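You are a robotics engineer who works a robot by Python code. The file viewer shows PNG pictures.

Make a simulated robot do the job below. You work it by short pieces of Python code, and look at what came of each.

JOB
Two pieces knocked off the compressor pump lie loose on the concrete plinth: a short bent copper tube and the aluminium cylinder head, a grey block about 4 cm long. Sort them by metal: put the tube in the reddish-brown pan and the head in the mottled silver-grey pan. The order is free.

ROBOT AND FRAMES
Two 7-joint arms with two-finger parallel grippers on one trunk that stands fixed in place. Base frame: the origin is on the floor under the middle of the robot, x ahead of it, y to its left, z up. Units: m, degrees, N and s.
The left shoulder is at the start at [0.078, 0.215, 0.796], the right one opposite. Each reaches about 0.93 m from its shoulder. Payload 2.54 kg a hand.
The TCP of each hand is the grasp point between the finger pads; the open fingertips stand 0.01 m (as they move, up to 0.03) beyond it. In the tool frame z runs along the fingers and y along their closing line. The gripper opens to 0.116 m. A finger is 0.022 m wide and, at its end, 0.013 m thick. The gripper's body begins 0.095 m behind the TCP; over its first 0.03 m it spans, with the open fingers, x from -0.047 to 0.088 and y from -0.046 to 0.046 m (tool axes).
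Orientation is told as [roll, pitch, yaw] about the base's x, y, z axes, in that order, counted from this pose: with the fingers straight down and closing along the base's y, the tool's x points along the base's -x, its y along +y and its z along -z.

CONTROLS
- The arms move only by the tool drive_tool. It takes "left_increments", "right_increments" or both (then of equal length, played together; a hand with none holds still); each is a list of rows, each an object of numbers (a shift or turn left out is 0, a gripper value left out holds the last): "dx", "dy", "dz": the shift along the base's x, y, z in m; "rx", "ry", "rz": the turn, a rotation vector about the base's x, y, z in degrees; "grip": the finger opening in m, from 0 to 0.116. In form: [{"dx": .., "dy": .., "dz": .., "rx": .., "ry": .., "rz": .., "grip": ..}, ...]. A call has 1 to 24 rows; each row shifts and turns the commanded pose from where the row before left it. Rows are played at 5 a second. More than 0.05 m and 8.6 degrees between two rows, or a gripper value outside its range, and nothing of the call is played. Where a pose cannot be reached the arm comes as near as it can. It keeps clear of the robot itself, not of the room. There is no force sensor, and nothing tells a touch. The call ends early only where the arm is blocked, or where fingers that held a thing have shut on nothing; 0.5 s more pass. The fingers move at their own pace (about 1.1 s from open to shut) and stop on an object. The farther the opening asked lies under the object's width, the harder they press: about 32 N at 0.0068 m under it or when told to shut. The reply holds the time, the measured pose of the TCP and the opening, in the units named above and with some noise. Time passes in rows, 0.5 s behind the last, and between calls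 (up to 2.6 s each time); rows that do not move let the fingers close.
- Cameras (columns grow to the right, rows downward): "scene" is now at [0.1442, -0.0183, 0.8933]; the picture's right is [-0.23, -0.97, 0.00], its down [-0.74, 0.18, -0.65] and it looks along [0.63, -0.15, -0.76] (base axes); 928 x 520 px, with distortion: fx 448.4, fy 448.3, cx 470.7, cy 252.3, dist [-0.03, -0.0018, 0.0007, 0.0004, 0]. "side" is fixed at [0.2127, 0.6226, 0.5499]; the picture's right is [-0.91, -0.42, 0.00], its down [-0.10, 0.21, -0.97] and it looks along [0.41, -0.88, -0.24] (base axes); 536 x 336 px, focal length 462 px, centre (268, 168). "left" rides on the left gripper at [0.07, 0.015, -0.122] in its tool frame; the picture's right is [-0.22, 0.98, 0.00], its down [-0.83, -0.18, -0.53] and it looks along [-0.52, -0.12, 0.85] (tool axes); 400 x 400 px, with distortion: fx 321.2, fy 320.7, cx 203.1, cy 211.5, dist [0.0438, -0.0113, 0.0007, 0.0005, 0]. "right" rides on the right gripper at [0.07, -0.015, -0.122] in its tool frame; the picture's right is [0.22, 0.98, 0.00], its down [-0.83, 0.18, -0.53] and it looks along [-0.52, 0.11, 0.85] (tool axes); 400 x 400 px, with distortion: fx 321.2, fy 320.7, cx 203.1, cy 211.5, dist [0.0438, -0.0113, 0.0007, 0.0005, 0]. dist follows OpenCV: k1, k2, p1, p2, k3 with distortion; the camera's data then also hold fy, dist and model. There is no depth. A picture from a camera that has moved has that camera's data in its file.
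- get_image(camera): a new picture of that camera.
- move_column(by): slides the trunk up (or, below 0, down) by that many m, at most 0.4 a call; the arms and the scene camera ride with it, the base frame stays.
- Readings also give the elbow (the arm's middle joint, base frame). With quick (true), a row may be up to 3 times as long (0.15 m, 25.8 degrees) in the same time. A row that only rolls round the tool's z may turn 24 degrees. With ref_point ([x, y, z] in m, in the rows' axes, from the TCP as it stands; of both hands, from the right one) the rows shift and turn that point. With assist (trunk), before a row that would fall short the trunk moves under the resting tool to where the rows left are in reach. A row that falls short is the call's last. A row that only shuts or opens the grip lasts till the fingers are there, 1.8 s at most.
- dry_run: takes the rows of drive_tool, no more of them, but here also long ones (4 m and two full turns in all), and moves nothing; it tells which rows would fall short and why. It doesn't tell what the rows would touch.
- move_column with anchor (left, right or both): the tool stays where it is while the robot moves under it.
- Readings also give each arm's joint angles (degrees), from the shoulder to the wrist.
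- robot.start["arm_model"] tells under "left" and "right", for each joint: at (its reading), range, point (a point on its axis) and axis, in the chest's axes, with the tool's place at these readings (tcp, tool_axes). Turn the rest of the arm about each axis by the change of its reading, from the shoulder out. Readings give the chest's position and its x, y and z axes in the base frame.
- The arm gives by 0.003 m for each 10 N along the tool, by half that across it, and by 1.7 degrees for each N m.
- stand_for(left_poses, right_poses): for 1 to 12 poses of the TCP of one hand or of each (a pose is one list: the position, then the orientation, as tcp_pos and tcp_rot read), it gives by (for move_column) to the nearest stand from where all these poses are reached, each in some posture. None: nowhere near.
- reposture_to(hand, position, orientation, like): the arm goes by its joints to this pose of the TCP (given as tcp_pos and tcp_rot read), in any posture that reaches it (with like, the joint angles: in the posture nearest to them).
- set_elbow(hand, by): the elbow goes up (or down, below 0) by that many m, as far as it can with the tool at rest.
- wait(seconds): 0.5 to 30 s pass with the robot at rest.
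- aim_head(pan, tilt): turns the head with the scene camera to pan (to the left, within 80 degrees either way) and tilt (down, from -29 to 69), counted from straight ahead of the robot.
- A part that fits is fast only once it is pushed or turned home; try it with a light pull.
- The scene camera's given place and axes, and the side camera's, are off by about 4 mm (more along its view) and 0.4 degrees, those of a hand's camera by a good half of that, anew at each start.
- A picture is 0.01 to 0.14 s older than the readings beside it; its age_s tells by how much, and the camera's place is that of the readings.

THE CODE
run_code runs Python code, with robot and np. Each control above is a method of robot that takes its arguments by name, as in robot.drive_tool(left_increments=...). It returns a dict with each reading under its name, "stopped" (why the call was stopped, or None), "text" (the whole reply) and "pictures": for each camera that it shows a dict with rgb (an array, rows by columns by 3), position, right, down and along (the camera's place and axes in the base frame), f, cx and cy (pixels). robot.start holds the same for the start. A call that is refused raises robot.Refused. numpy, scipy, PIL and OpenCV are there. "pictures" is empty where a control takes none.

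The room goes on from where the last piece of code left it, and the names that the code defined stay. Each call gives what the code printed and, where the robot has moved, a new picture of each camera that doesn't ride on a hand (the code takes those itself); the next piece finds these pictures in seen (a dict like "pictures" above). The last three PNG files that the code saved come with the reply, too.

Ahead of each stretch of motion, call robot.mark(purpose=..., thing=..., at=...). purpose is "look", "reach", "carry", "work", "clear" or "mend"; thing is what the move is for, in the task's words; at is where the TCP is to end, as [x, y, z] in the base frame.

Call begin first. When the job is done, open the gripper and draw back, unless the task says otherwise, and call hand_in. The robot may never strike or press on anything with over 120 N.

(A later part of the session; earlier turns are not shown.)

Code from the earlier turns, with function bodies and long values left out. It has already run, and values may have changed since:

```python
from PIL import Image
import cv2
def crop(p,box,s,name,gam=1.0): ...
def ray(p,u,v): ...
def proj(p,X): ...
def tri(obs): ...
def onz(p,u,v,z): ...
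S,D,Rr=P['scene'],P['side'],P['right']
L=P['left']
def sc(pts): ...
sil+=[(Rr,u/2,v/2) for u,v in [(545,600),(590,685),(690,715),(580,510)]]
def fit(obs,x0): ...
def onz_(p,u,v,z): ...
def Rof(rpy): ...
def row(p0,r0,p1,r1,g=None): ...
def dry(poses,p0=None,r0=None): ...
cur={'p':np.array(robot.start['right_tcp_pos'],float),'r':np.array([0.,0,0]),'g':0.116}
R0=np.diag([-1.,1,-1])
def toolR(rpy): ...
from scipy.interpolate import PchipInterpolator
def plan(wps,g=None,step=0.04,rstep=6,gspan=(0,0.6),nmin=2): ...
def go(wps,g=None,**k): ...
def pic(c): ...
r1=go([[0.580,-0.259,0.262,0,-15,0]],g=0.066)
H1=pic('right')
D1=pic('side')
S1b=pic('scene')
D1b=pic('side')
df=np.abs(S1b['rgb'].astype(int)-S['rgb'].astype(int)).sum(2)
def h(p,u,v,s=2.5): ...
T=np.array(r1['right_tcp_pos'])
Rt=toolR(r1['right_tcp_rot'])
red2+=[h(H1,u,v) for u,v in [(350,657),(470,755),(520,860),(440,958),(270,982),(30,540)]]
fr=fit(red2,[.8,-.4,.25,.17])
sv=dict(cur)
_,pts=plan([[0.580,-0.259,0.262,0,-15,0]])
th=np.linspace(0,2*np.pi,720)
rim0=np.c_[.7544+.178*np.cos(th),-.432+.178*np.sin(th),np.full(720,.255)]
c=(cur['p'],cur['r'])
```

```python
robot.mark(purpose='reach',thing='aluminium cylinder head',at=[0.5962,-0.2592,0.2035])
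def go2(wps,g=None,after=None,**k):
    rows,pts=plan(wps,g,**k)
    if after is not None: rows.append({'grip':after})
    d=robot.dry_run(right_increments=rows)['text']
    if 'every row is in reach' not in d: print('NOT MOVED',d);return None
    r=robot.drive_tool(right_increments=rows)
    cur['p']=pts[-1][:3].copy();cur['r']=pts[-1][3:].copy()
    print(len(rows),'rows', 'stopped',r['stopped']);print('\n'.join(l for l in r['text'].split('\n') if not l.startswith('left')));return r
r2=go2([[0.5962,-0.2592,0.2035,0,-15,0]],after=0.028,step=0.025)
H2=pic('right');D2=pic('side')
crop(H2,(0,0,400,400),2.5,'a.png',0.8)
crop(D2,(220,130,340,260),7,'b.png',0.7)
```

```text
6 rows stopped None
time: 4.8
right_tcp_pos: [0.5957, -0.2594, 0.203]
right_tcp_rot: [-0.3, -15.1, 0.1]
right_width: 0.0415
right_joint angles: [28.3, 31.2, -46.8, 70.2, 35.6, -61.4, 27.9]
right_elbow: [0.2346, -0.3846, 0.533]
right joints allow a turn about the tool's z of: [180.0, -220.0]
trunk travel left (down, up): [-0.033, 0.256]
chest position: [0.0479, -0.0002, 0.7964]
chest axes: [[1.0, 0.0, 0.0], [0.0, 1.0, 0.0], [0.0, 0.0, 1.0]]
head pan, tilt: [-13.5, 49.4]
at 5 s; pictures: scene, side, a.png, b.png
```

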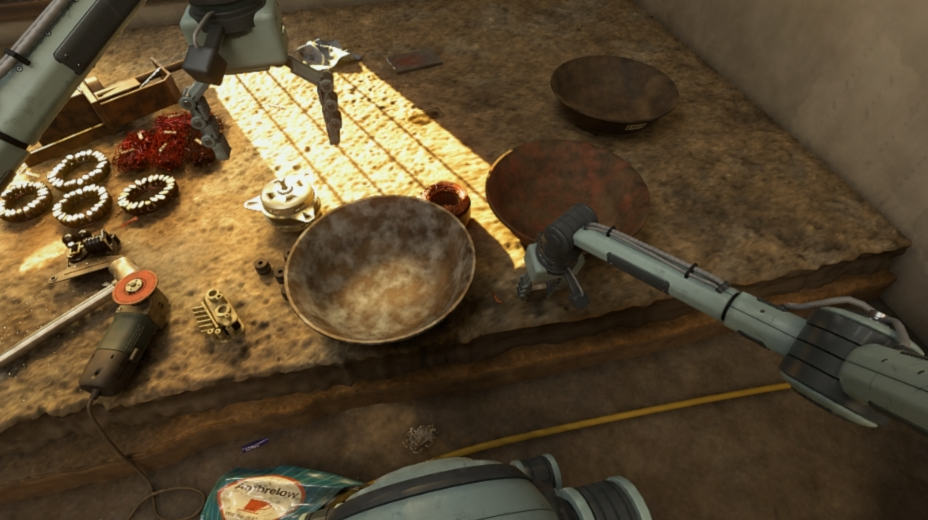

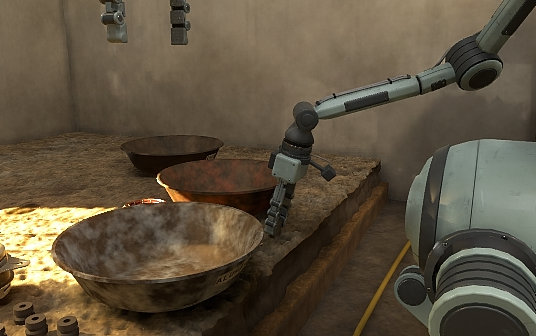

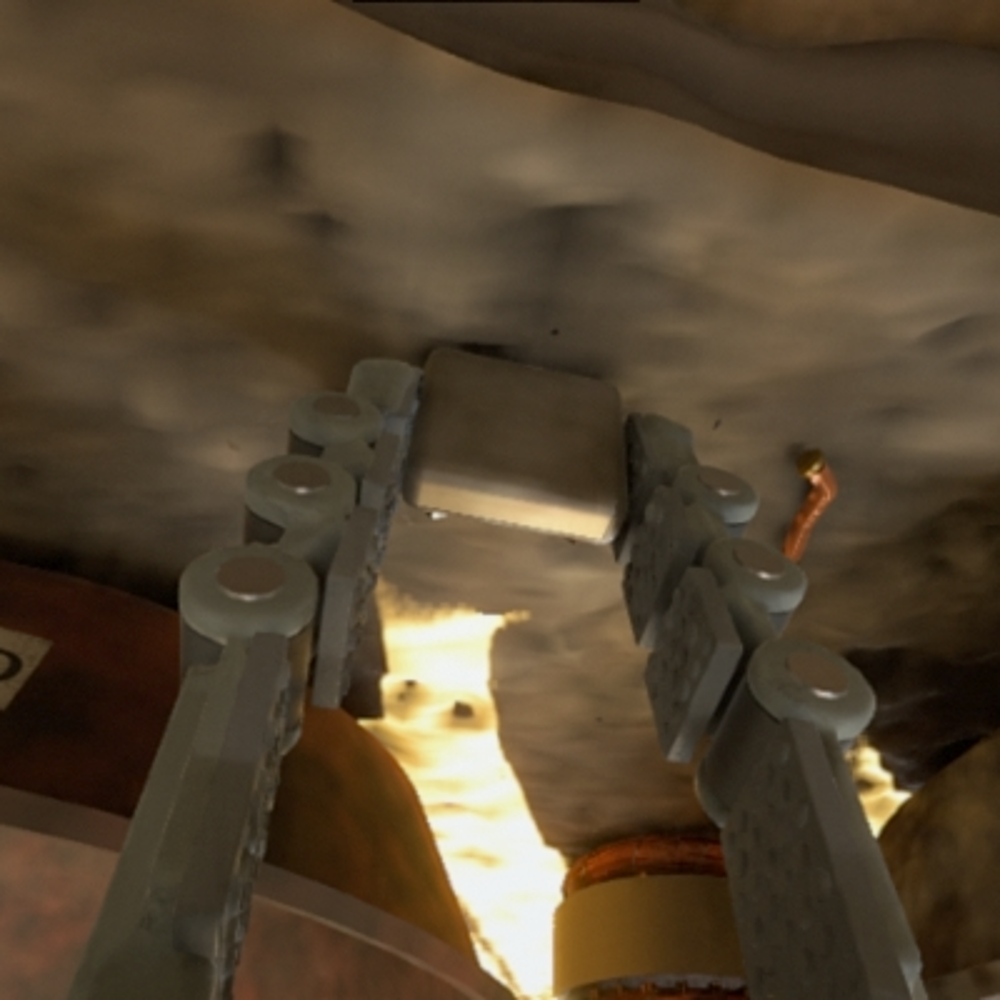

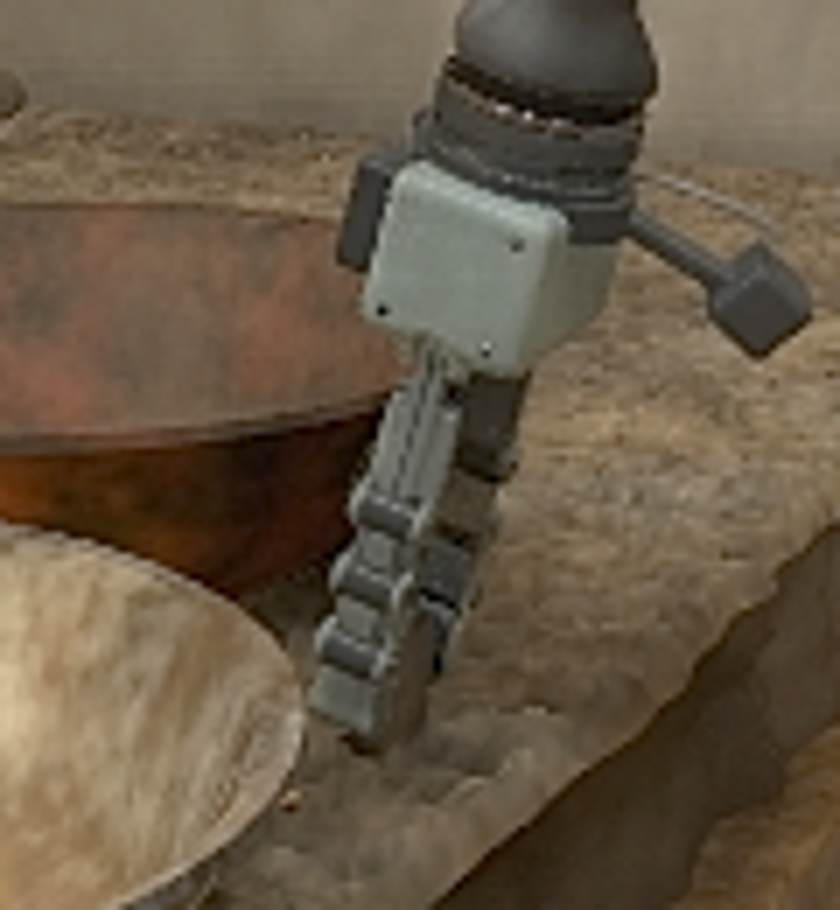

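```python
robot.mark(purpose='carry',thing='aluminium cylinder head',at=[0.668,-0.015,0.209])
wps=[[0.592,-0.25,0.28,0,-15,2],[0.61,-0.195,0.325,0,-15,6],[0.645,-0.09,0.32,0,-15,12],[0.664,-0.03,0.275,0,-15,15],[0.668,-0.015,0.235,0,-15,15]]
print(plan(wps)[1].round(3))
r3=go2(wps)
H3=pic('right');L3=pic('left');S3=pic('scene');D3=pic('side')
crop(H3,(0,0,400,400),2.5,'a.png',0.8)
crop(L3,(0,0,400,400),2.5,'b.png',0.8)
crop(D3,(100,180,280,320),5,'c.png',0.8)
```

```text
[[  0.594  -0.259   0.221   0.    -15.      0.225]
 [  0.592  -0.256   0.252   0.    -15.      0.953]
 [  0.592  -0.248   0.284   0.    -15.      2.211]
 [  0.6    -0.222   0.314   0.    -15.      4.214]
 [  0.612  -0.189   0.325   0.    -15.      6.407]
 [  0.624  -0.153   0.324   0.    -15.      8.542]
 [  0.637  -0.116   0.322   0.    -15.     10.621]
 [  0.648  -0.082   0.318   0.    -15.     12.446]
 [  0.658  -0.05    0.298   0.    -15.     14.299]
 [  0.665  -0.027   0.269   0.    -15.     15.   ]
 [  0.667  -0.018   0.247   0.    -15.     15.   ]
 [  0.668  -0.015   0.235   0.    -15.     15.   ]]
12 rows stopped None
time: 7.7
right_tcp_pos: [0.6685, -0.0141, 0.2356]
right_tcp_rot: [-0.1, -15.0, 15.1]
right_width: 0.0415
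right_joint angles: [45.3, 1.7, -56.3, 44.5, 32.3, -62.1, 22.4]
right_elbow: [0.3365, -0.2067, 0.5558]
right joints allow a turn about the tool's z of: [170.0, -200.0]
trunk travel left (down, up): [-0.033, 0.256]
chest position: [0.0479, -0.0002, 0.7964]
chest axes: [[1.0, 0.0, 0.0], [0.0, 1.0, 0.0], [0.0, 0.0, 1.0]]
head pan, tilt: [-13.5, 49.4]
at 8 s; pictures: scene, side, a.png, b.png, c.png
```

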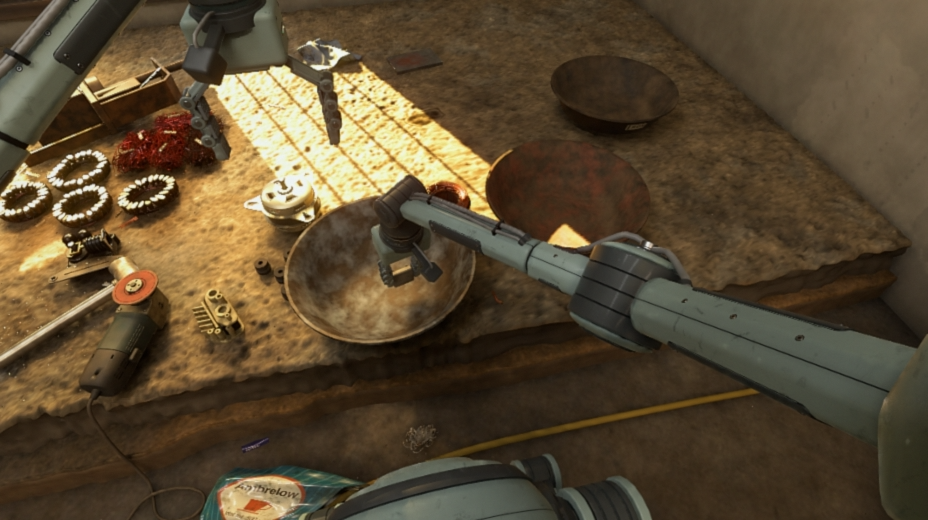

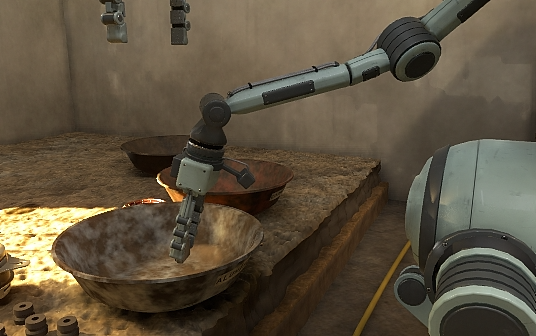

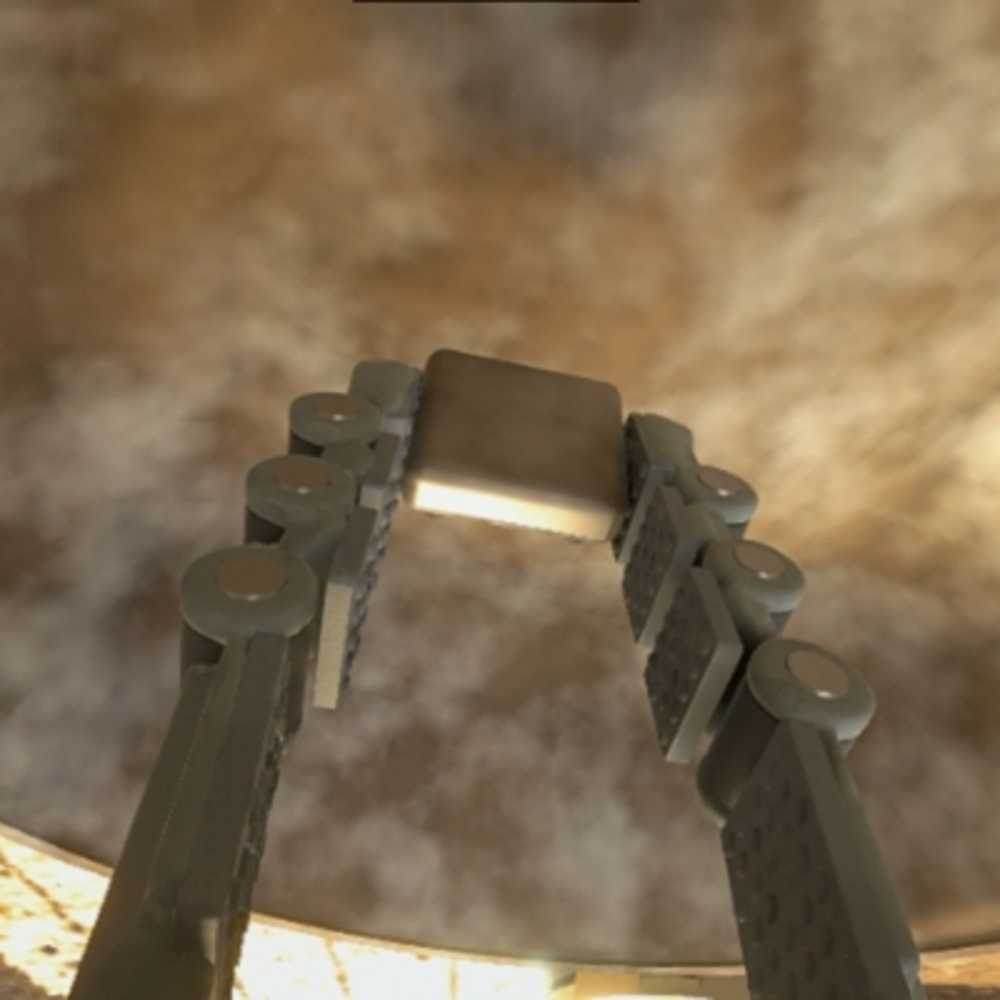

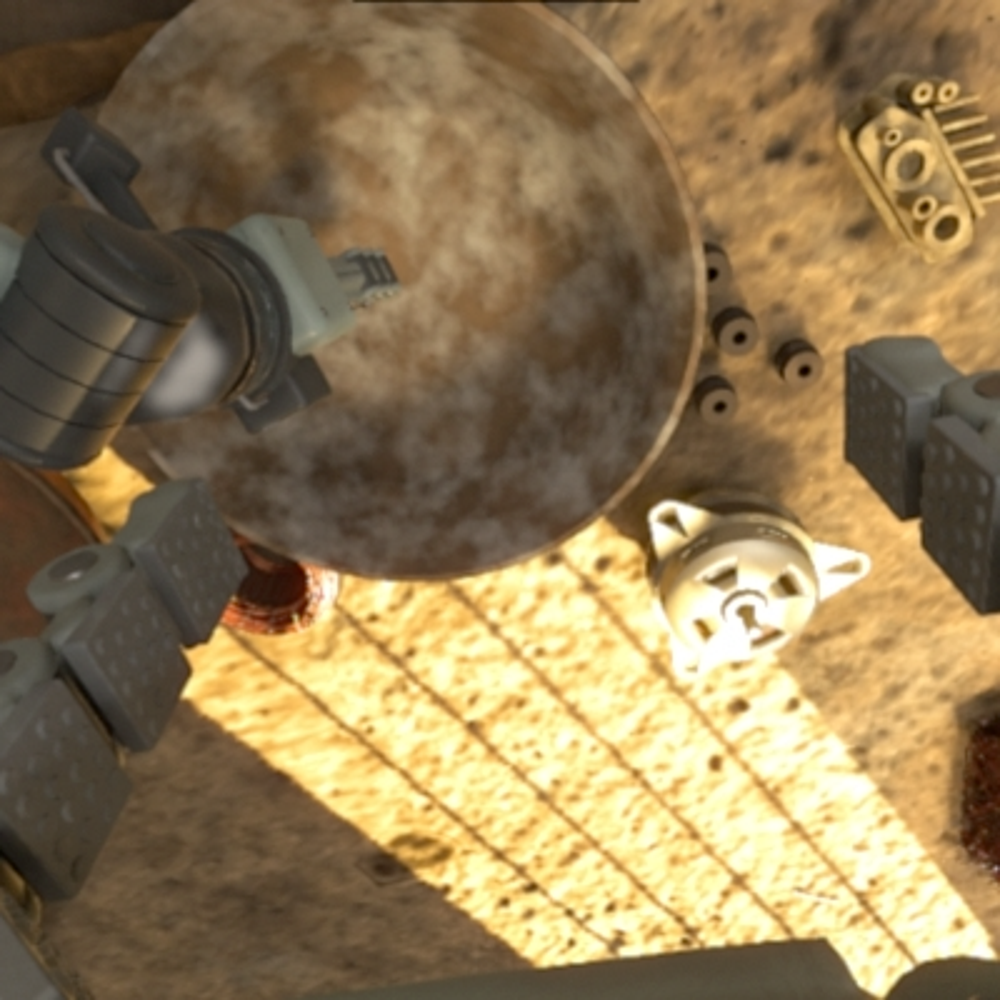

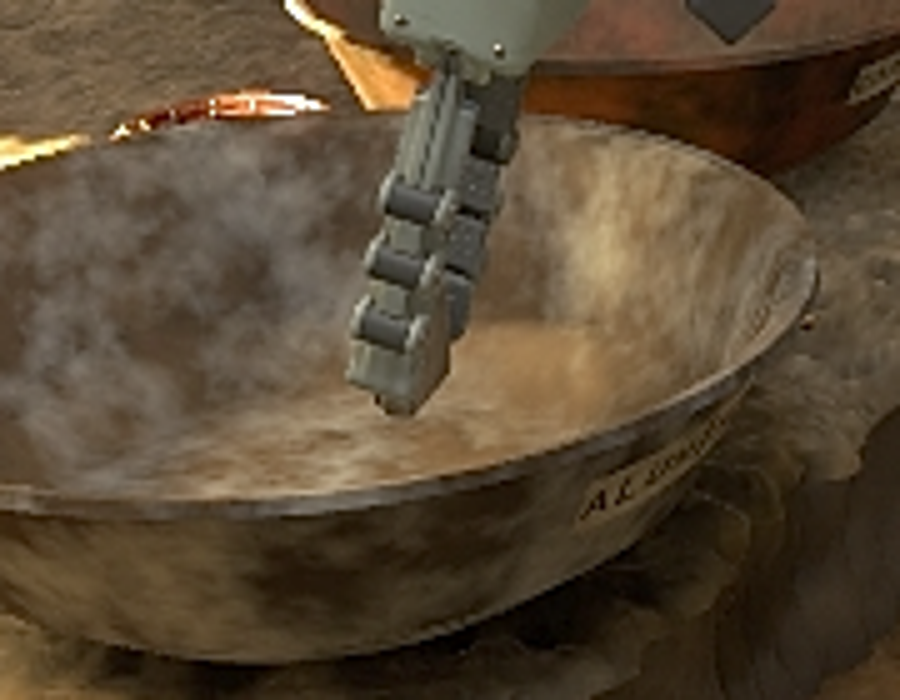

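```python
def ortho(p,xs,ys,z):
    X,Y=np.meshgrid(xs,ys,indexing='ij');uv=proj(p,np.c_[X.ravel(),Y.ravel(),np.full(X.size,z)]).reshape(*X.shape,2).astype(np.float32)
    return cv2.remap(p['rgb'],uv[...,0],uv[...,1],cv2.INTER_CUBIC)
def feat(a):
    a=a.astype(np.float32)+5;g=np.log(a[...,2]/a[...,0])
    g=cv2.GaussianBlur(g,(0,0),1.5)-cv2.GaussianBlur(g,(0,0),8);return (g-g.mean())/g.std()
for nm,xs,ys in [('left',np.arange(.62,.68,.001),np.arange(.025,.06,.001)),('near',np.arange(.615,.66,.001),np.arange(-.05,.03,.001))]:
  for other,on in((L,'L'),(S,'S')):
    zs=np.arange(.15,.2,.002);c=[(feat(ortho(H3,xs,ys,z))*feat(ortho(other,xs,ys,z))).mean() for z in zs]
    print(nm,on,zs[np.argmax(c)],np.round(c,2))
xs=np.arange(.58,.80,.0005);ys=np.arange(-.11,.11,.0005)
Image.fromarray(np.hstack([ortho(p,xs,ys,.17) for p in (H3,L,D)])).save('a.png')
xs=np.arange(.58,.66,.0002);ys=np.arange(-.22,-.15,.0002)
Image.fromarray(np.hstack([ortho(p,xs,ys,.1675) for p in (Rr,H1,H2)])).save('b.png')
print('tube end',tri([h(H1,743,364),h(H2,812,464),(D,220+333/8-.5,190+435/8-.5)]),tri([h(H1,743,364),h(H2,812,464)]))
print('speck',tri([h(H1,543,256),h(H2,554,331)]),tri([h(H1,669,331),h(H2,717,424)]))
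```

```text
left L 0.166 [ 0.03  0.07  0.14  0.22  0.32  0.44  0.55  0.64  0.69  0.66  0.55  0.39
  0.23  0.09  0.01 -0.02 -0.02 -0.01  0.01  0.04  0.05  0.02 -0.03 -0.06
 -0.07 -0.05]
left S 0.162 [ 0.38  0.4   0.41  0.42  0.42  0.42  0.43  0.42  0.41  0.37  0.31  0.24
  0.18  0.15  0.11  0.09  0.06  0.02 -0.03 -0.07 -0.11 -0.15 -0.18 -0.21
 -0.2  -0.15]
near L 0.164 [ 0.2   0.26  0.31  0.36  0.4   0.42  0.44  0.44  0.43  0.41  0.36  0.31
  0.25  0.19  0.14  0.09  0.05  0.02 -0.01 -0.04 -0.05 -0.07 -0.08 -0.1
 -0.13 -0.15]
near S 0.18000000000000002 [-0.14 -0.15 -0.14 -0.12 -0.08 -0.02  0.06  0.16  0.27  0.36  0.46  0.54
  0.61  0.65  0.68  0.69  0.68  0.66  0.61  0.53  0.44  0.38  0.32  0.28
  0.24  0.23]
tube end (array([ 0.603 , -0.1909,  0.1671]), [0.0005, 0.0005, 0.0009]) (array([ 0.6014, -0.1919,  0.1687]), [0.0002, 0.0002])
speck (array([ 0.5867, -0.2535,  0.1619]), [0.0003, 0.0003]) (array([ 0.597 , -0.2152,  0.1673]), [0.0002, 0.0002])
at 8 s; pictures: a.png, b.png
```

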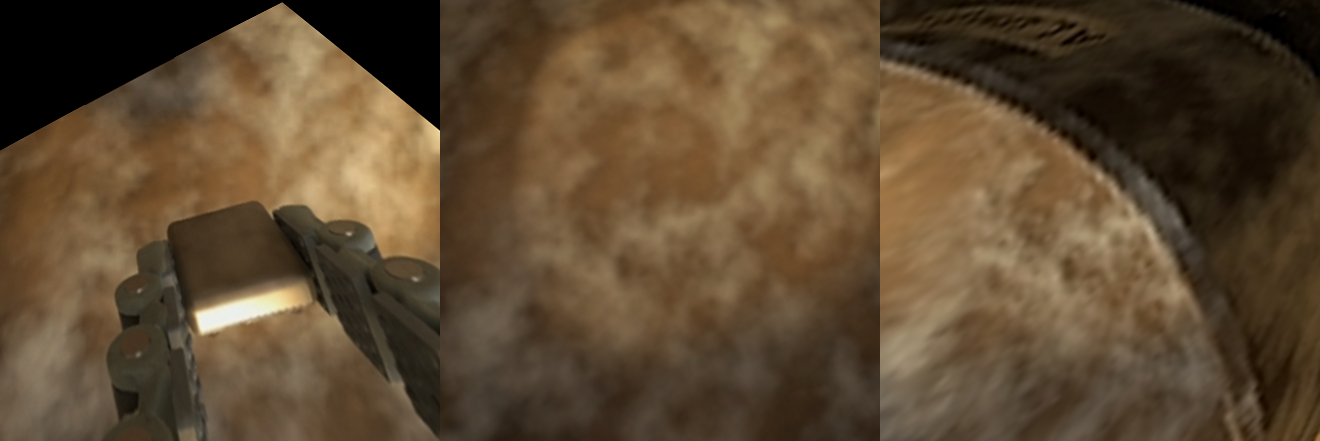

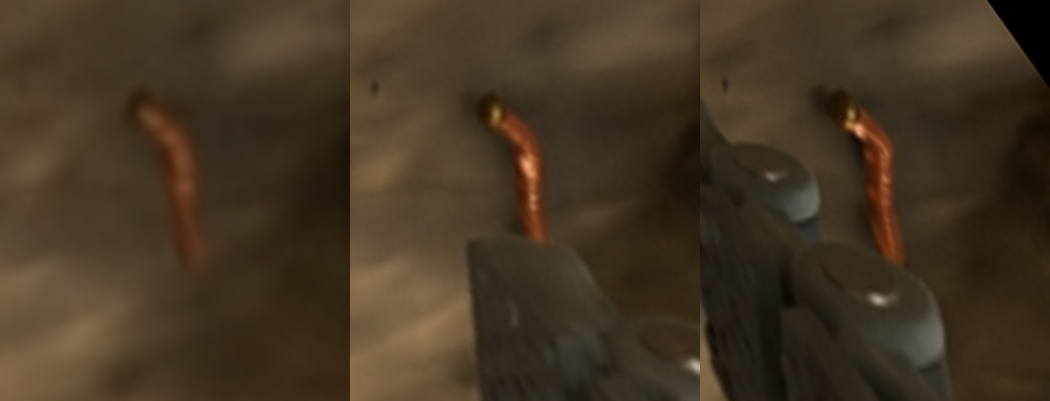

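```python
def intool(p,r,u,v,x):
    T=np.array(r['right_tcp_pos']);Rt=toolR(r['right_tcp_rot']);o,d=ray(*h(p,u,v));o=Rt.T@(o-T);d=Rt.T@d
    return (o+d*(x-o[0])/d[0]).round(4)
for nm,u,v,x in [('k3L',248,580,.014),('k3Lout',180,585,.013),('k3R',818,675,.014),('k3Rout',875,708,.013),('k2Lout',245,485,.013),('k2Rout',807,583,.013),('k1Lout',290,412,.013),('k1Rout',758,503,.013),('tipLin',421,369,.011),('tipRin',633,413,.011),('tipLout',355,361,.011),('tipRout',691,432,.011),('linkLout',72,1000,.005),('linkRout',920,975,.005),('linkLout2',190,668,.008),('linkRout2',840,745,.008)]:
    print(nm,intool(H3,r3,u,v,x))
for nm,u,v,x in [('tipLin',358,365,.011),('tipRin',693,430,.011),('tipRin2',658,520,-.011)]: print('H1',nm,intool(H1,r1,u,v,x))
for nm,u,v,x in [('tipLin',153*1.25,293*1.25,.011),('tipLin2',155*1.25,385*1.25,-.011),('tipRin',672*1.25,397*1.25,.011),('tipRin2',634*1.25,470*1.25,-.011)]: print('H0',nm,intool(Rr,robot.start,u,v,x))
sil2=[o for o in sil if o[0] is not S]+[h(H1,u,v) for u,v in[(733,880),(760,820),(1000,663),(790,962)]]+[h(H3,u,v) for u,v in [(0,828),(400,947),(700,968),(1000,947)]]
print(fit(sil2,[.69,.02,.255,.175]))
print([onz(*h(H1,u,v),.255) for u,v in[(733,880),(760,820),(1000,663),(950,685)]])
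```

```text
k3L [ 0.014  -0.0309 -0.0533]
k3Lout [ 0.013  -0.0374 -0.0547]
k3R [ 0.014   0.0333 -0.0528]
k3Rout [ 0.013   0.0396 -0.0556]
k2Lout [ 0.013  -0.0367 -0.0333]
k2Rout [ 0.013   0.0394 -0.0319]
k1Lout [ 0.013  -0.0362 -0.0107]
k1Rout [ 0.013   0.0382 -0.0107]
tipLin [ 0.011  -0.0191  0.0214]
tipRin [0.011  0.0223 0.0211]
tipLout [ 0.011  -0.031   0.0187]
tipRout [0.011  0.0333 0.0175]
linkLout [ 0.005  -0.0321 -0.0913]
linkRout [ 0.005   0.0369 -0.0814]
linkLout2 [ 0.008  -0.0342 -0.0611]
linkRout2 [ 0.008   0.0371 -0.0571]
H1 tipLin [ 0.011  -0.0315  0.0178]
H1 tipRin [0.011  0.033  0.0198]
H1 tipRin2 [-0.011   0.0335  0.0217]
H0 tipLin [ 0.011  -0.0552  0.0058]
H0 tipLin2 [-0.011  -0.0547  0.0059]
H0 tipRin [0.011  0.0595 0.0059]
H0 tipRin2 [-0.011   0.0603  0.0075]
(array([0.6882, 0.0211, 0.2537, 0.1742]), array([ 0.   ,  0.002, -0.001, -0.002, -0.001,  0.   ,  0.001, -0.001,
       -0.005, -0.004,  0.   ,  0.   , -0.002, -0.007, -0.002, -0.001,
        0.001,  0.001,  0.003,  0.001,  0.003,  0.007, -0.003,  0.002,
        0.004,  0.001,  0.002]))
[array([ 0.7444, -0.1457,  0.255 ]), array([ 0.6984, -0.157 ,  0.255 ]), array([ 0.608 , -0.1433,  0.255 ]), array([ 0.6187, -0.148 ,  0.255 ])]
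at 8 s; pictures: none, as the robot has not moved
```

```python
robot.mark(purpose='carry',thing='aluminium cylinder head',at=[0.670,-0.012,0.2065])
r4=go2([[0.670,-0.012,0.2065,0,-15,15]],step=0.03)
H4=pic('right')
robot.mark(purpose='clear',thing='aluminium cylinder head',at=[0.670,-0.012,0.2065])
r5=robot.drive_tool(right_increments=[{'grip':0.064}]);print(r5['right_width'],r5['right_tcp_pos'])
H5=pic('right')
crop(H4,(0,0,400,400),2,'a.png',0.8)
crop(H5,(0,0,400,400),2,'b.png',0.8)
```

```text
3 rows stopped None
time: 8.6
right_tcp_pos: [0.6693, -0.0115, 0.2079]
right_tcp_rot: [0.0, -15.0, 15.1]
right_width: 0.0415
right_joint angles: [45.9, -2.2, -56.0, 34.8, 32.5, -56.4, 19.6]
right_elbow: [0.3375, -0.1844, 0.5605]
right joints allow a turn about the tool's z of: [170.0, -200.0]
trunk travel left (down, up): [-0.033, 0.256]
chest position: [0.0479, -0.0002, 0.7964]
chest axes: [[1.0, 0.0, 0.0], [0.0, 1.0, 0.0], [0.0, 0.0, 1.0]]
head pan, tilt: [-13.5, 49.4]
0.0635 [0.6693, -0.0117, 0.2076]
at 9 s; pictures: scene, side, a.png, b.png
```

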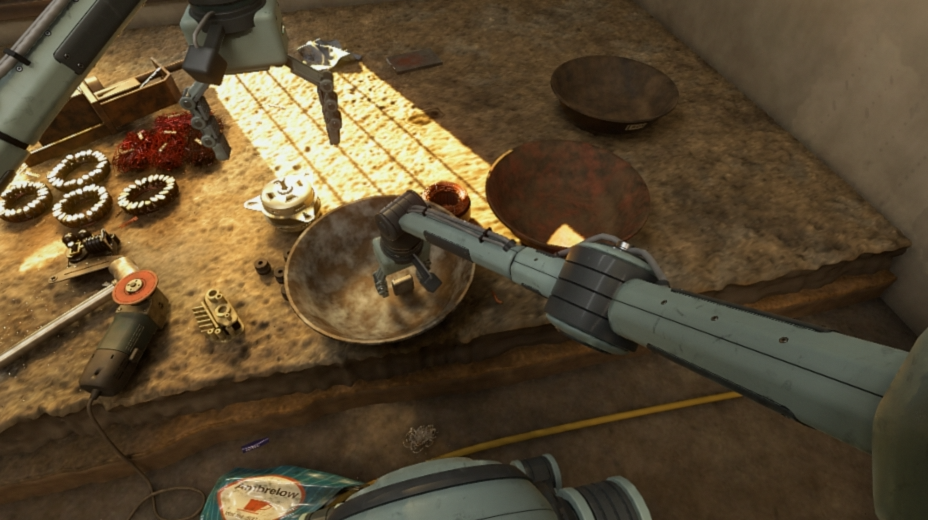

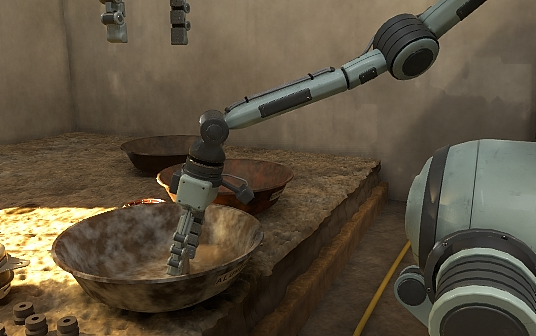

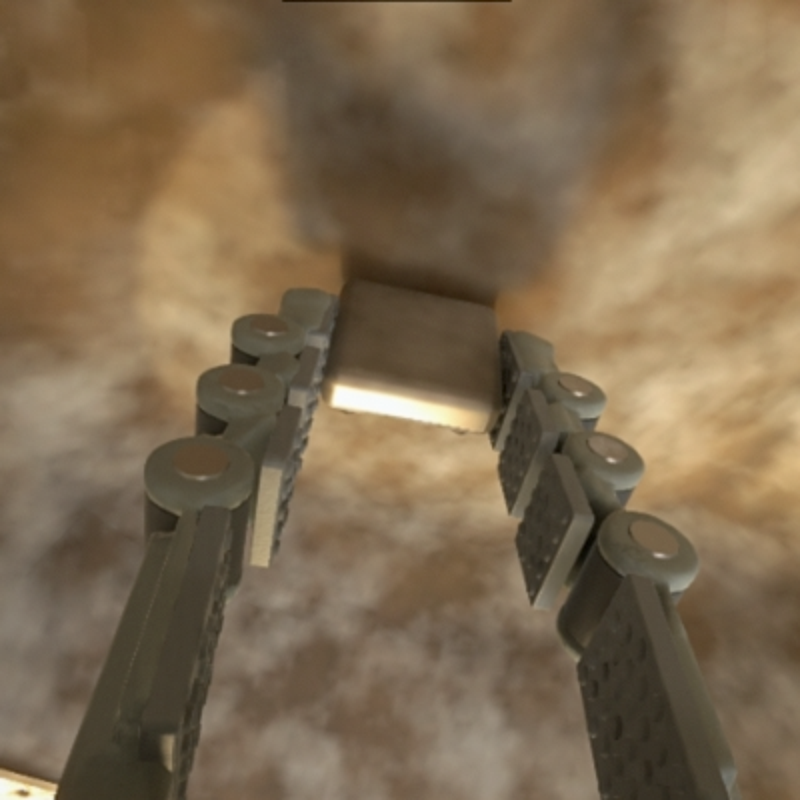

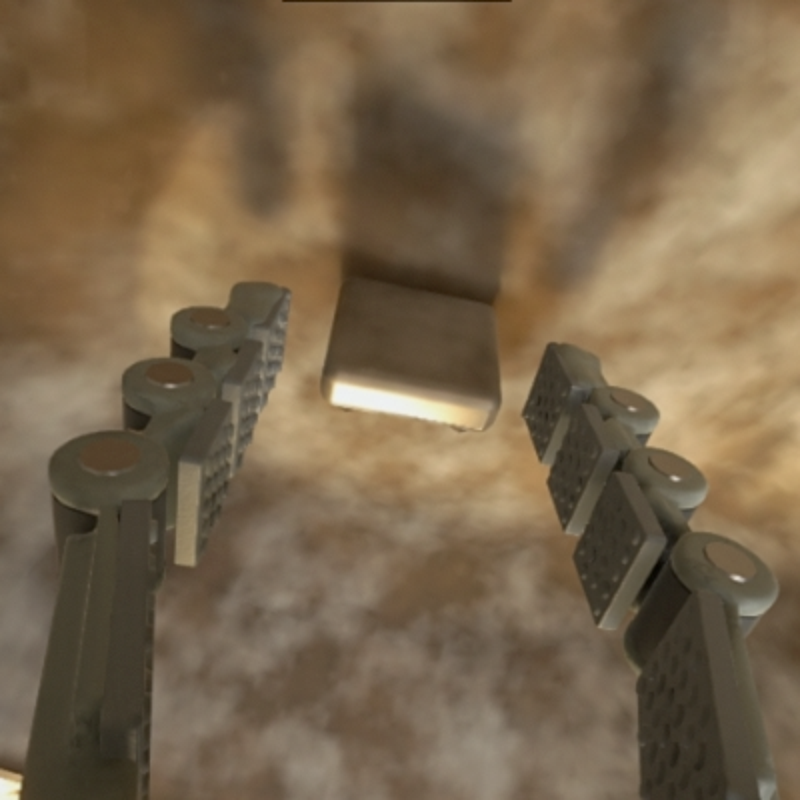

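```python
robot.mark(purpose='reach',thing='copper tube',at=[0.617,-0.185,0.187])
wps=[[0.662,-0.015,0.25,0,-15,15],[0.642,-0.07,0.30,0,-13,13],[0.612,-0.155,0.305,1,-10,9],[0.603,-0.195,0.27,2,-8,7],[0.611,-0.189,0.215,2,-8,7]]
print(plan(wps)[1].round(3))
r6=go2(wps,g=0.022,gspan=(0.3,1))
H6=pic('right');D6=pic('side');L6=pic('left');S6=pic('scene')
crop(H6,(0,0,400,400),2.5,'a.png',0.8)
crop(D6,(200,130,320,260),7,'b.png',0.7)
crop(L6,(0,30,120,150),7,'c.png',0.7)
```

```text
[[ 6.6800e-01 -1.2000e-02  2.2200e-01  0.0000e+00 -1.5000e+01  1.5000e+01]
 [ 6.6200e-01 -1.5000e-02  2.4800e-01  0.0000e+00 -1.5000e+01  1.5000e+01]
 [ 6.5400e-01 -3.1000e-02  2.7700e-01  0.0000e+00 -1.4449e+01  1.4477e+01]
 [ 6.4500e-01 -6.2000e-02  2.9800e-01  0.0000e+00 -1.3277e+01  1.3301e+01]
 [ 6.3300e-01 -9.4000e-02  3.0200e-01  1.2700e-01 -1.2194e+01  1.1971e+01]
 [ 6.2000e-01 -1.2900e-01  3.0400e-01  5.6800e-01 -1.1014e+01  1.0300e+01]
 [ 6.1100e-01 -1.6000e-01  3.0400e-01  1.1050e+00 -9.7560e+00  8.7320e+00]
 [ 6.0400e-01 -1.9100e-01  2.8100e-01  1.8940e+00 -8.1970e+00  7.1860e+00]
 [ 6.0400e-01 -1.9500e-01  2.5000e-01  2.0000e+00 -8.0000e+00  7.0000e+00]
 [ 6.0800e-01 -1.9200e-01  2.2700e-01  2.0000e+00 -8.0000e+00  7.0000e+00]
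 [ 6.1100e-01 -1.8900e-01  2.1500e-01  2.0000e+00 -8.0000e+00  7.0000e+00]]
11 rows stopped None
time: 12.0
right_tcp_pos: [0.6099, -0.187, 0.2143]
right_tcp_rot: [2.3, -8.0, 7.0]
right_width: 0.0225
right_joint angles: [35.6, 22.7, -49.2, 62.4, 40.7, -68.9, 19.7]
right_elbow: [0.2783, -0.3358, 0.5371]
right joints allow a turn about the tool's z of: [200.0, -200.0]
trunk travel left (down, up): [-0.033, 0.256]
chest position: [0.0479, -0.0002, 0.796]
chest axes: [[1.0, 0.0, 0.0], [0.0, 1.0, 0.0], [0.0, 0.0, 1.0]]
head pan, tilt: [-13.5, 49.4]
at 12 s; pictures: scene, side, a.png, b.png, c.png
```

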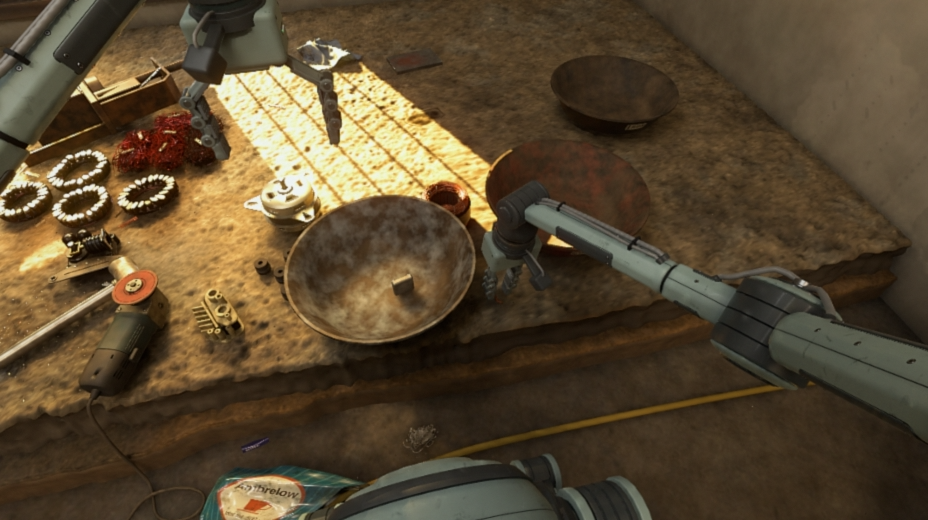

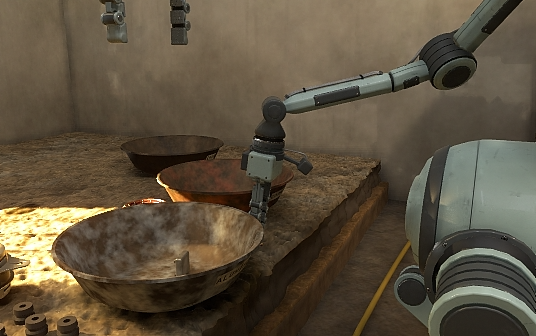

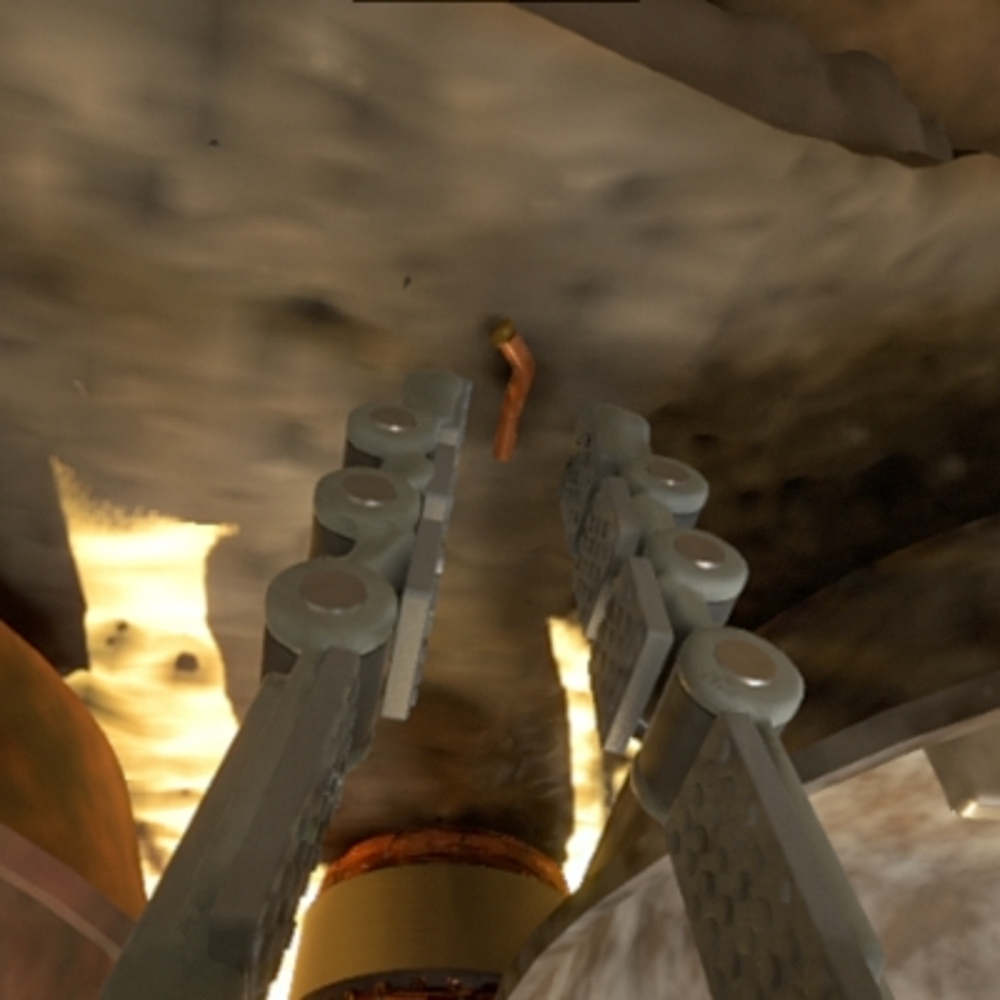

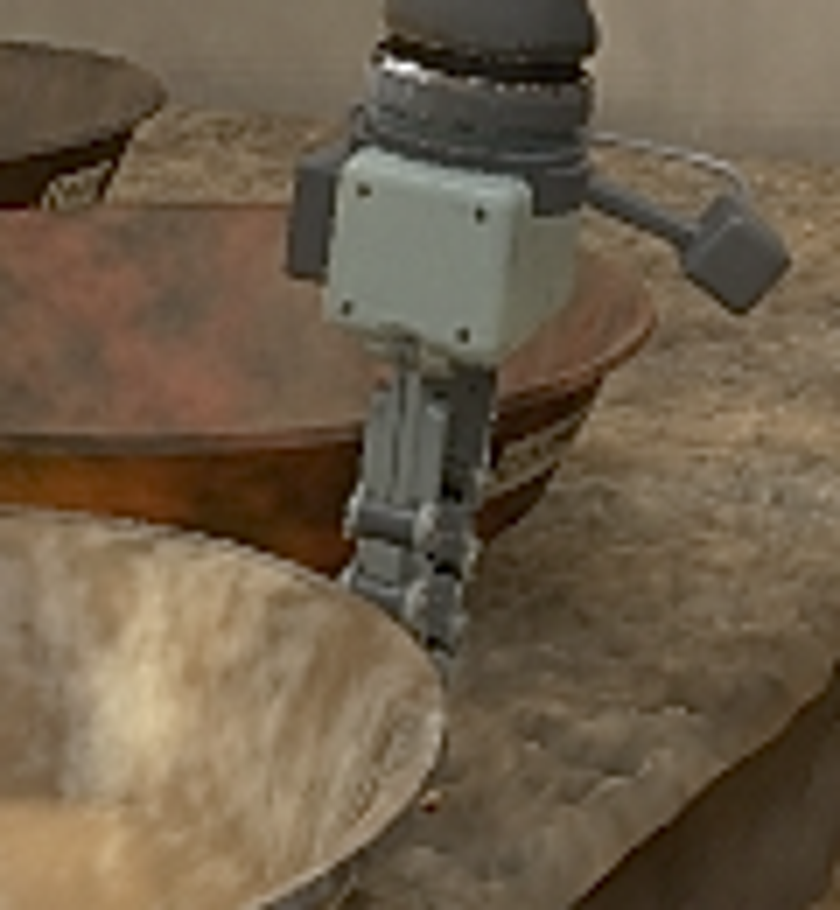

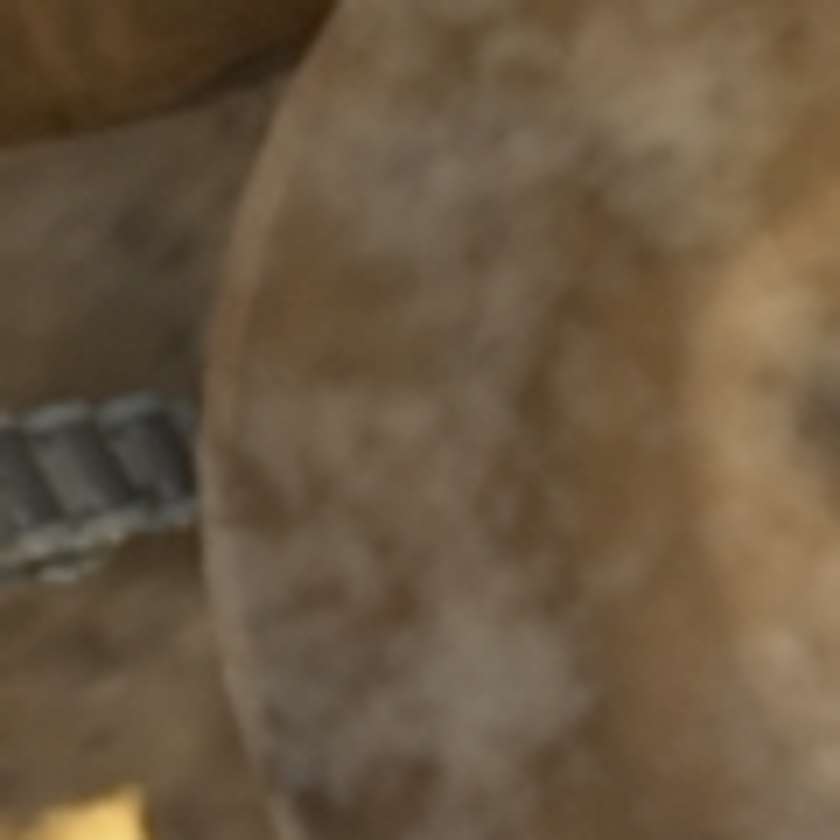

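```python
np.set_printoptions(suppress=True)
print('tube end',tri([h(H1,743,364),h(H2,812,464),h(H6,503,333)]),tri([h(H2,812,464),h(H6,503,333)]))
print('speck',tri([h(H1,543,256),h(H2,554,331),h(H6,213,143)]),tri([h(H1,669,331),h(H2,717,424),h(H6,407,282)]))
print('pit',tri([h(H1,468,605),h(H2,461,709),h(H6,186,661)]))
for z in (.166,.168):
  print(z,[onz(*h(H6,u,v),z)[:2] for u,v in [(503,333),(523,367),(513,405),(502,459)]])
  print(z,[onz(*h(H2,u,v),z)[:2] for u,v in [(812,464),(824,490),(805,520),(792,555)]])
for nm,u,v,x in [('tipLin',472,381,.011),('tipRin',591,403,.011),('k3Rout',803,690,.013),('linkRout',884,965,.005)]: print(nm,intool(H6,r6,u,v,x))
print('rim',[onz(*h(H6,u,v),.255) for u,v in[(1000,680),(900,718),(800,760),(660,845),(550,930)]])
xs=np.arange(.59,.645,.0001);ys=np.arange(-.205,-.165,.0001)
Image.fromarray(np.hstack([ortho(p,xs,ys,.167) for p in (H1,H2,H6)])).save('a.png')
print(robot.get_image(camera='right')['text'])
```

```text
tube end (array([ 0.603 , -0.1909,  0.1667]), [0.0003, 0.0004, 0.0005]) (array([ 0.603 , -0.1909,  0.1669]), [0.0004, 0.0004])
speck (array([ 0.5879, -0.2535,  0.1604]), [0.0003, 0.0005, 0.0006]) (array([ 0.6015, -0.2129,  0.161 ]), [0.0007, 0.0005, 0.0005])
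pit (array([ 0.7489, -0.2458,  0.1557]), [0.0002, 0.0, 0.0001])
0.166 [array([ 0.6038, -0.1909]), array([ 0.61  , -0.1841]), array([ 0.6198, -0.1828]), array([ 0.6348, -0.1802])]
0.166 [array([ 0.6033, -0.1902]), array([ 0.6099, -0.1839]), array([ 0.62  , -0.1834]), array([ 0.6323, -0.1806])]
0.168 [array([ 0.6029, -0.1913]), array([ 0.6089, -0.1845]), array([ 0.6187, -0.1833]), array([ 0.6335, -0.1807])]
0.168 [array([ 0.6017, -0.1914]), array([ 0.6082, -0.1852]), array([ 0.6182, -0.1847]), array([ 0.6303, -0.1819])]
tipLin [ 0.011  -0.0103  0.0222]
tipRin [0.011  0.013  0.0237]
k3Rout [ 0.013   0.0306 -0.053 ]
linkRout [ 0.005   0.033  -0.0791]
rim [array([ 0.5867, -0.1275,  0.255 ]), array([ 0.5981, -0.1345,  0.255 ]), array([ 0.6116, -0.1417,  0.255 ]), array([ 0.6408, -0.15  ,  0.255 ]), array([ 0.6766, -0.1556,  0.255 ])]
taken
at 12 s; pictures: a.png
```

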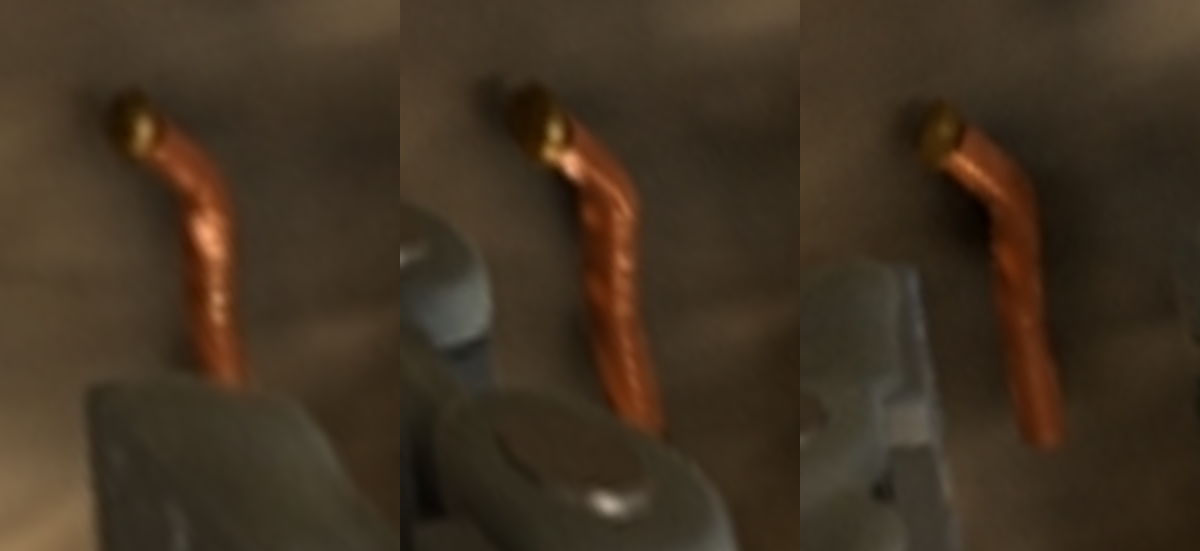

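```python
def tcp_from(p): return np.array(p['position'])-toolR(cur['r'])@[0.07,-0.015,-0.122]
print(tcp_from(H6),tcp_from(pic('right')))
robot.mark(purpose='reach',thing='copper tube',at=[0.6185,-0.186,0.1858])
r7=go2([[0.6185,-0.186,0.1858,1.5,-8,7]],step=0.018)
H7=pic('right');D7=pic('side')
crop(H7,(130,110,290,270),6,'a.png',0.7)
crop(H7,(0,0,400,400),2.5,'b.png',0.8)
crop(D7,(230,200,300,260),12,'c.png',0.7)
```

```text
[ 0.61202624 -0.18768795  0.21292141] [ 0.61202624 -0.18768795  0.21292141]
4 rows stopped None
time: 13.4
right_tcp_pos: [0.6181, -0.186, 0.1903]
right_tcp_rot: [0.9, -7.5, 7.0]
right_width: 0.0225
right_joint angles: [36.9, 19.1, -49.9, 54.3, 39.5, -65.8, 17.8]
right_elbow: [0.291, -0.3152, 0.5359]
right joints allow a turn about the tool's z of: [200.0, -200.0]
trunk travel left (down, up): [-0.033, 0.256]
chest position: [0.0477, 0.0001, 0.7957]
chest axes: [[1.0, 0.0, 0.0012], [0.0, 1.0, -0.0005], [-0.0012, 0.0005, 1.0]]
head pan, tilt: [-13.5, 49.4]
at 13 s; pictures: scene, side, a.png, b.png, c.png
```

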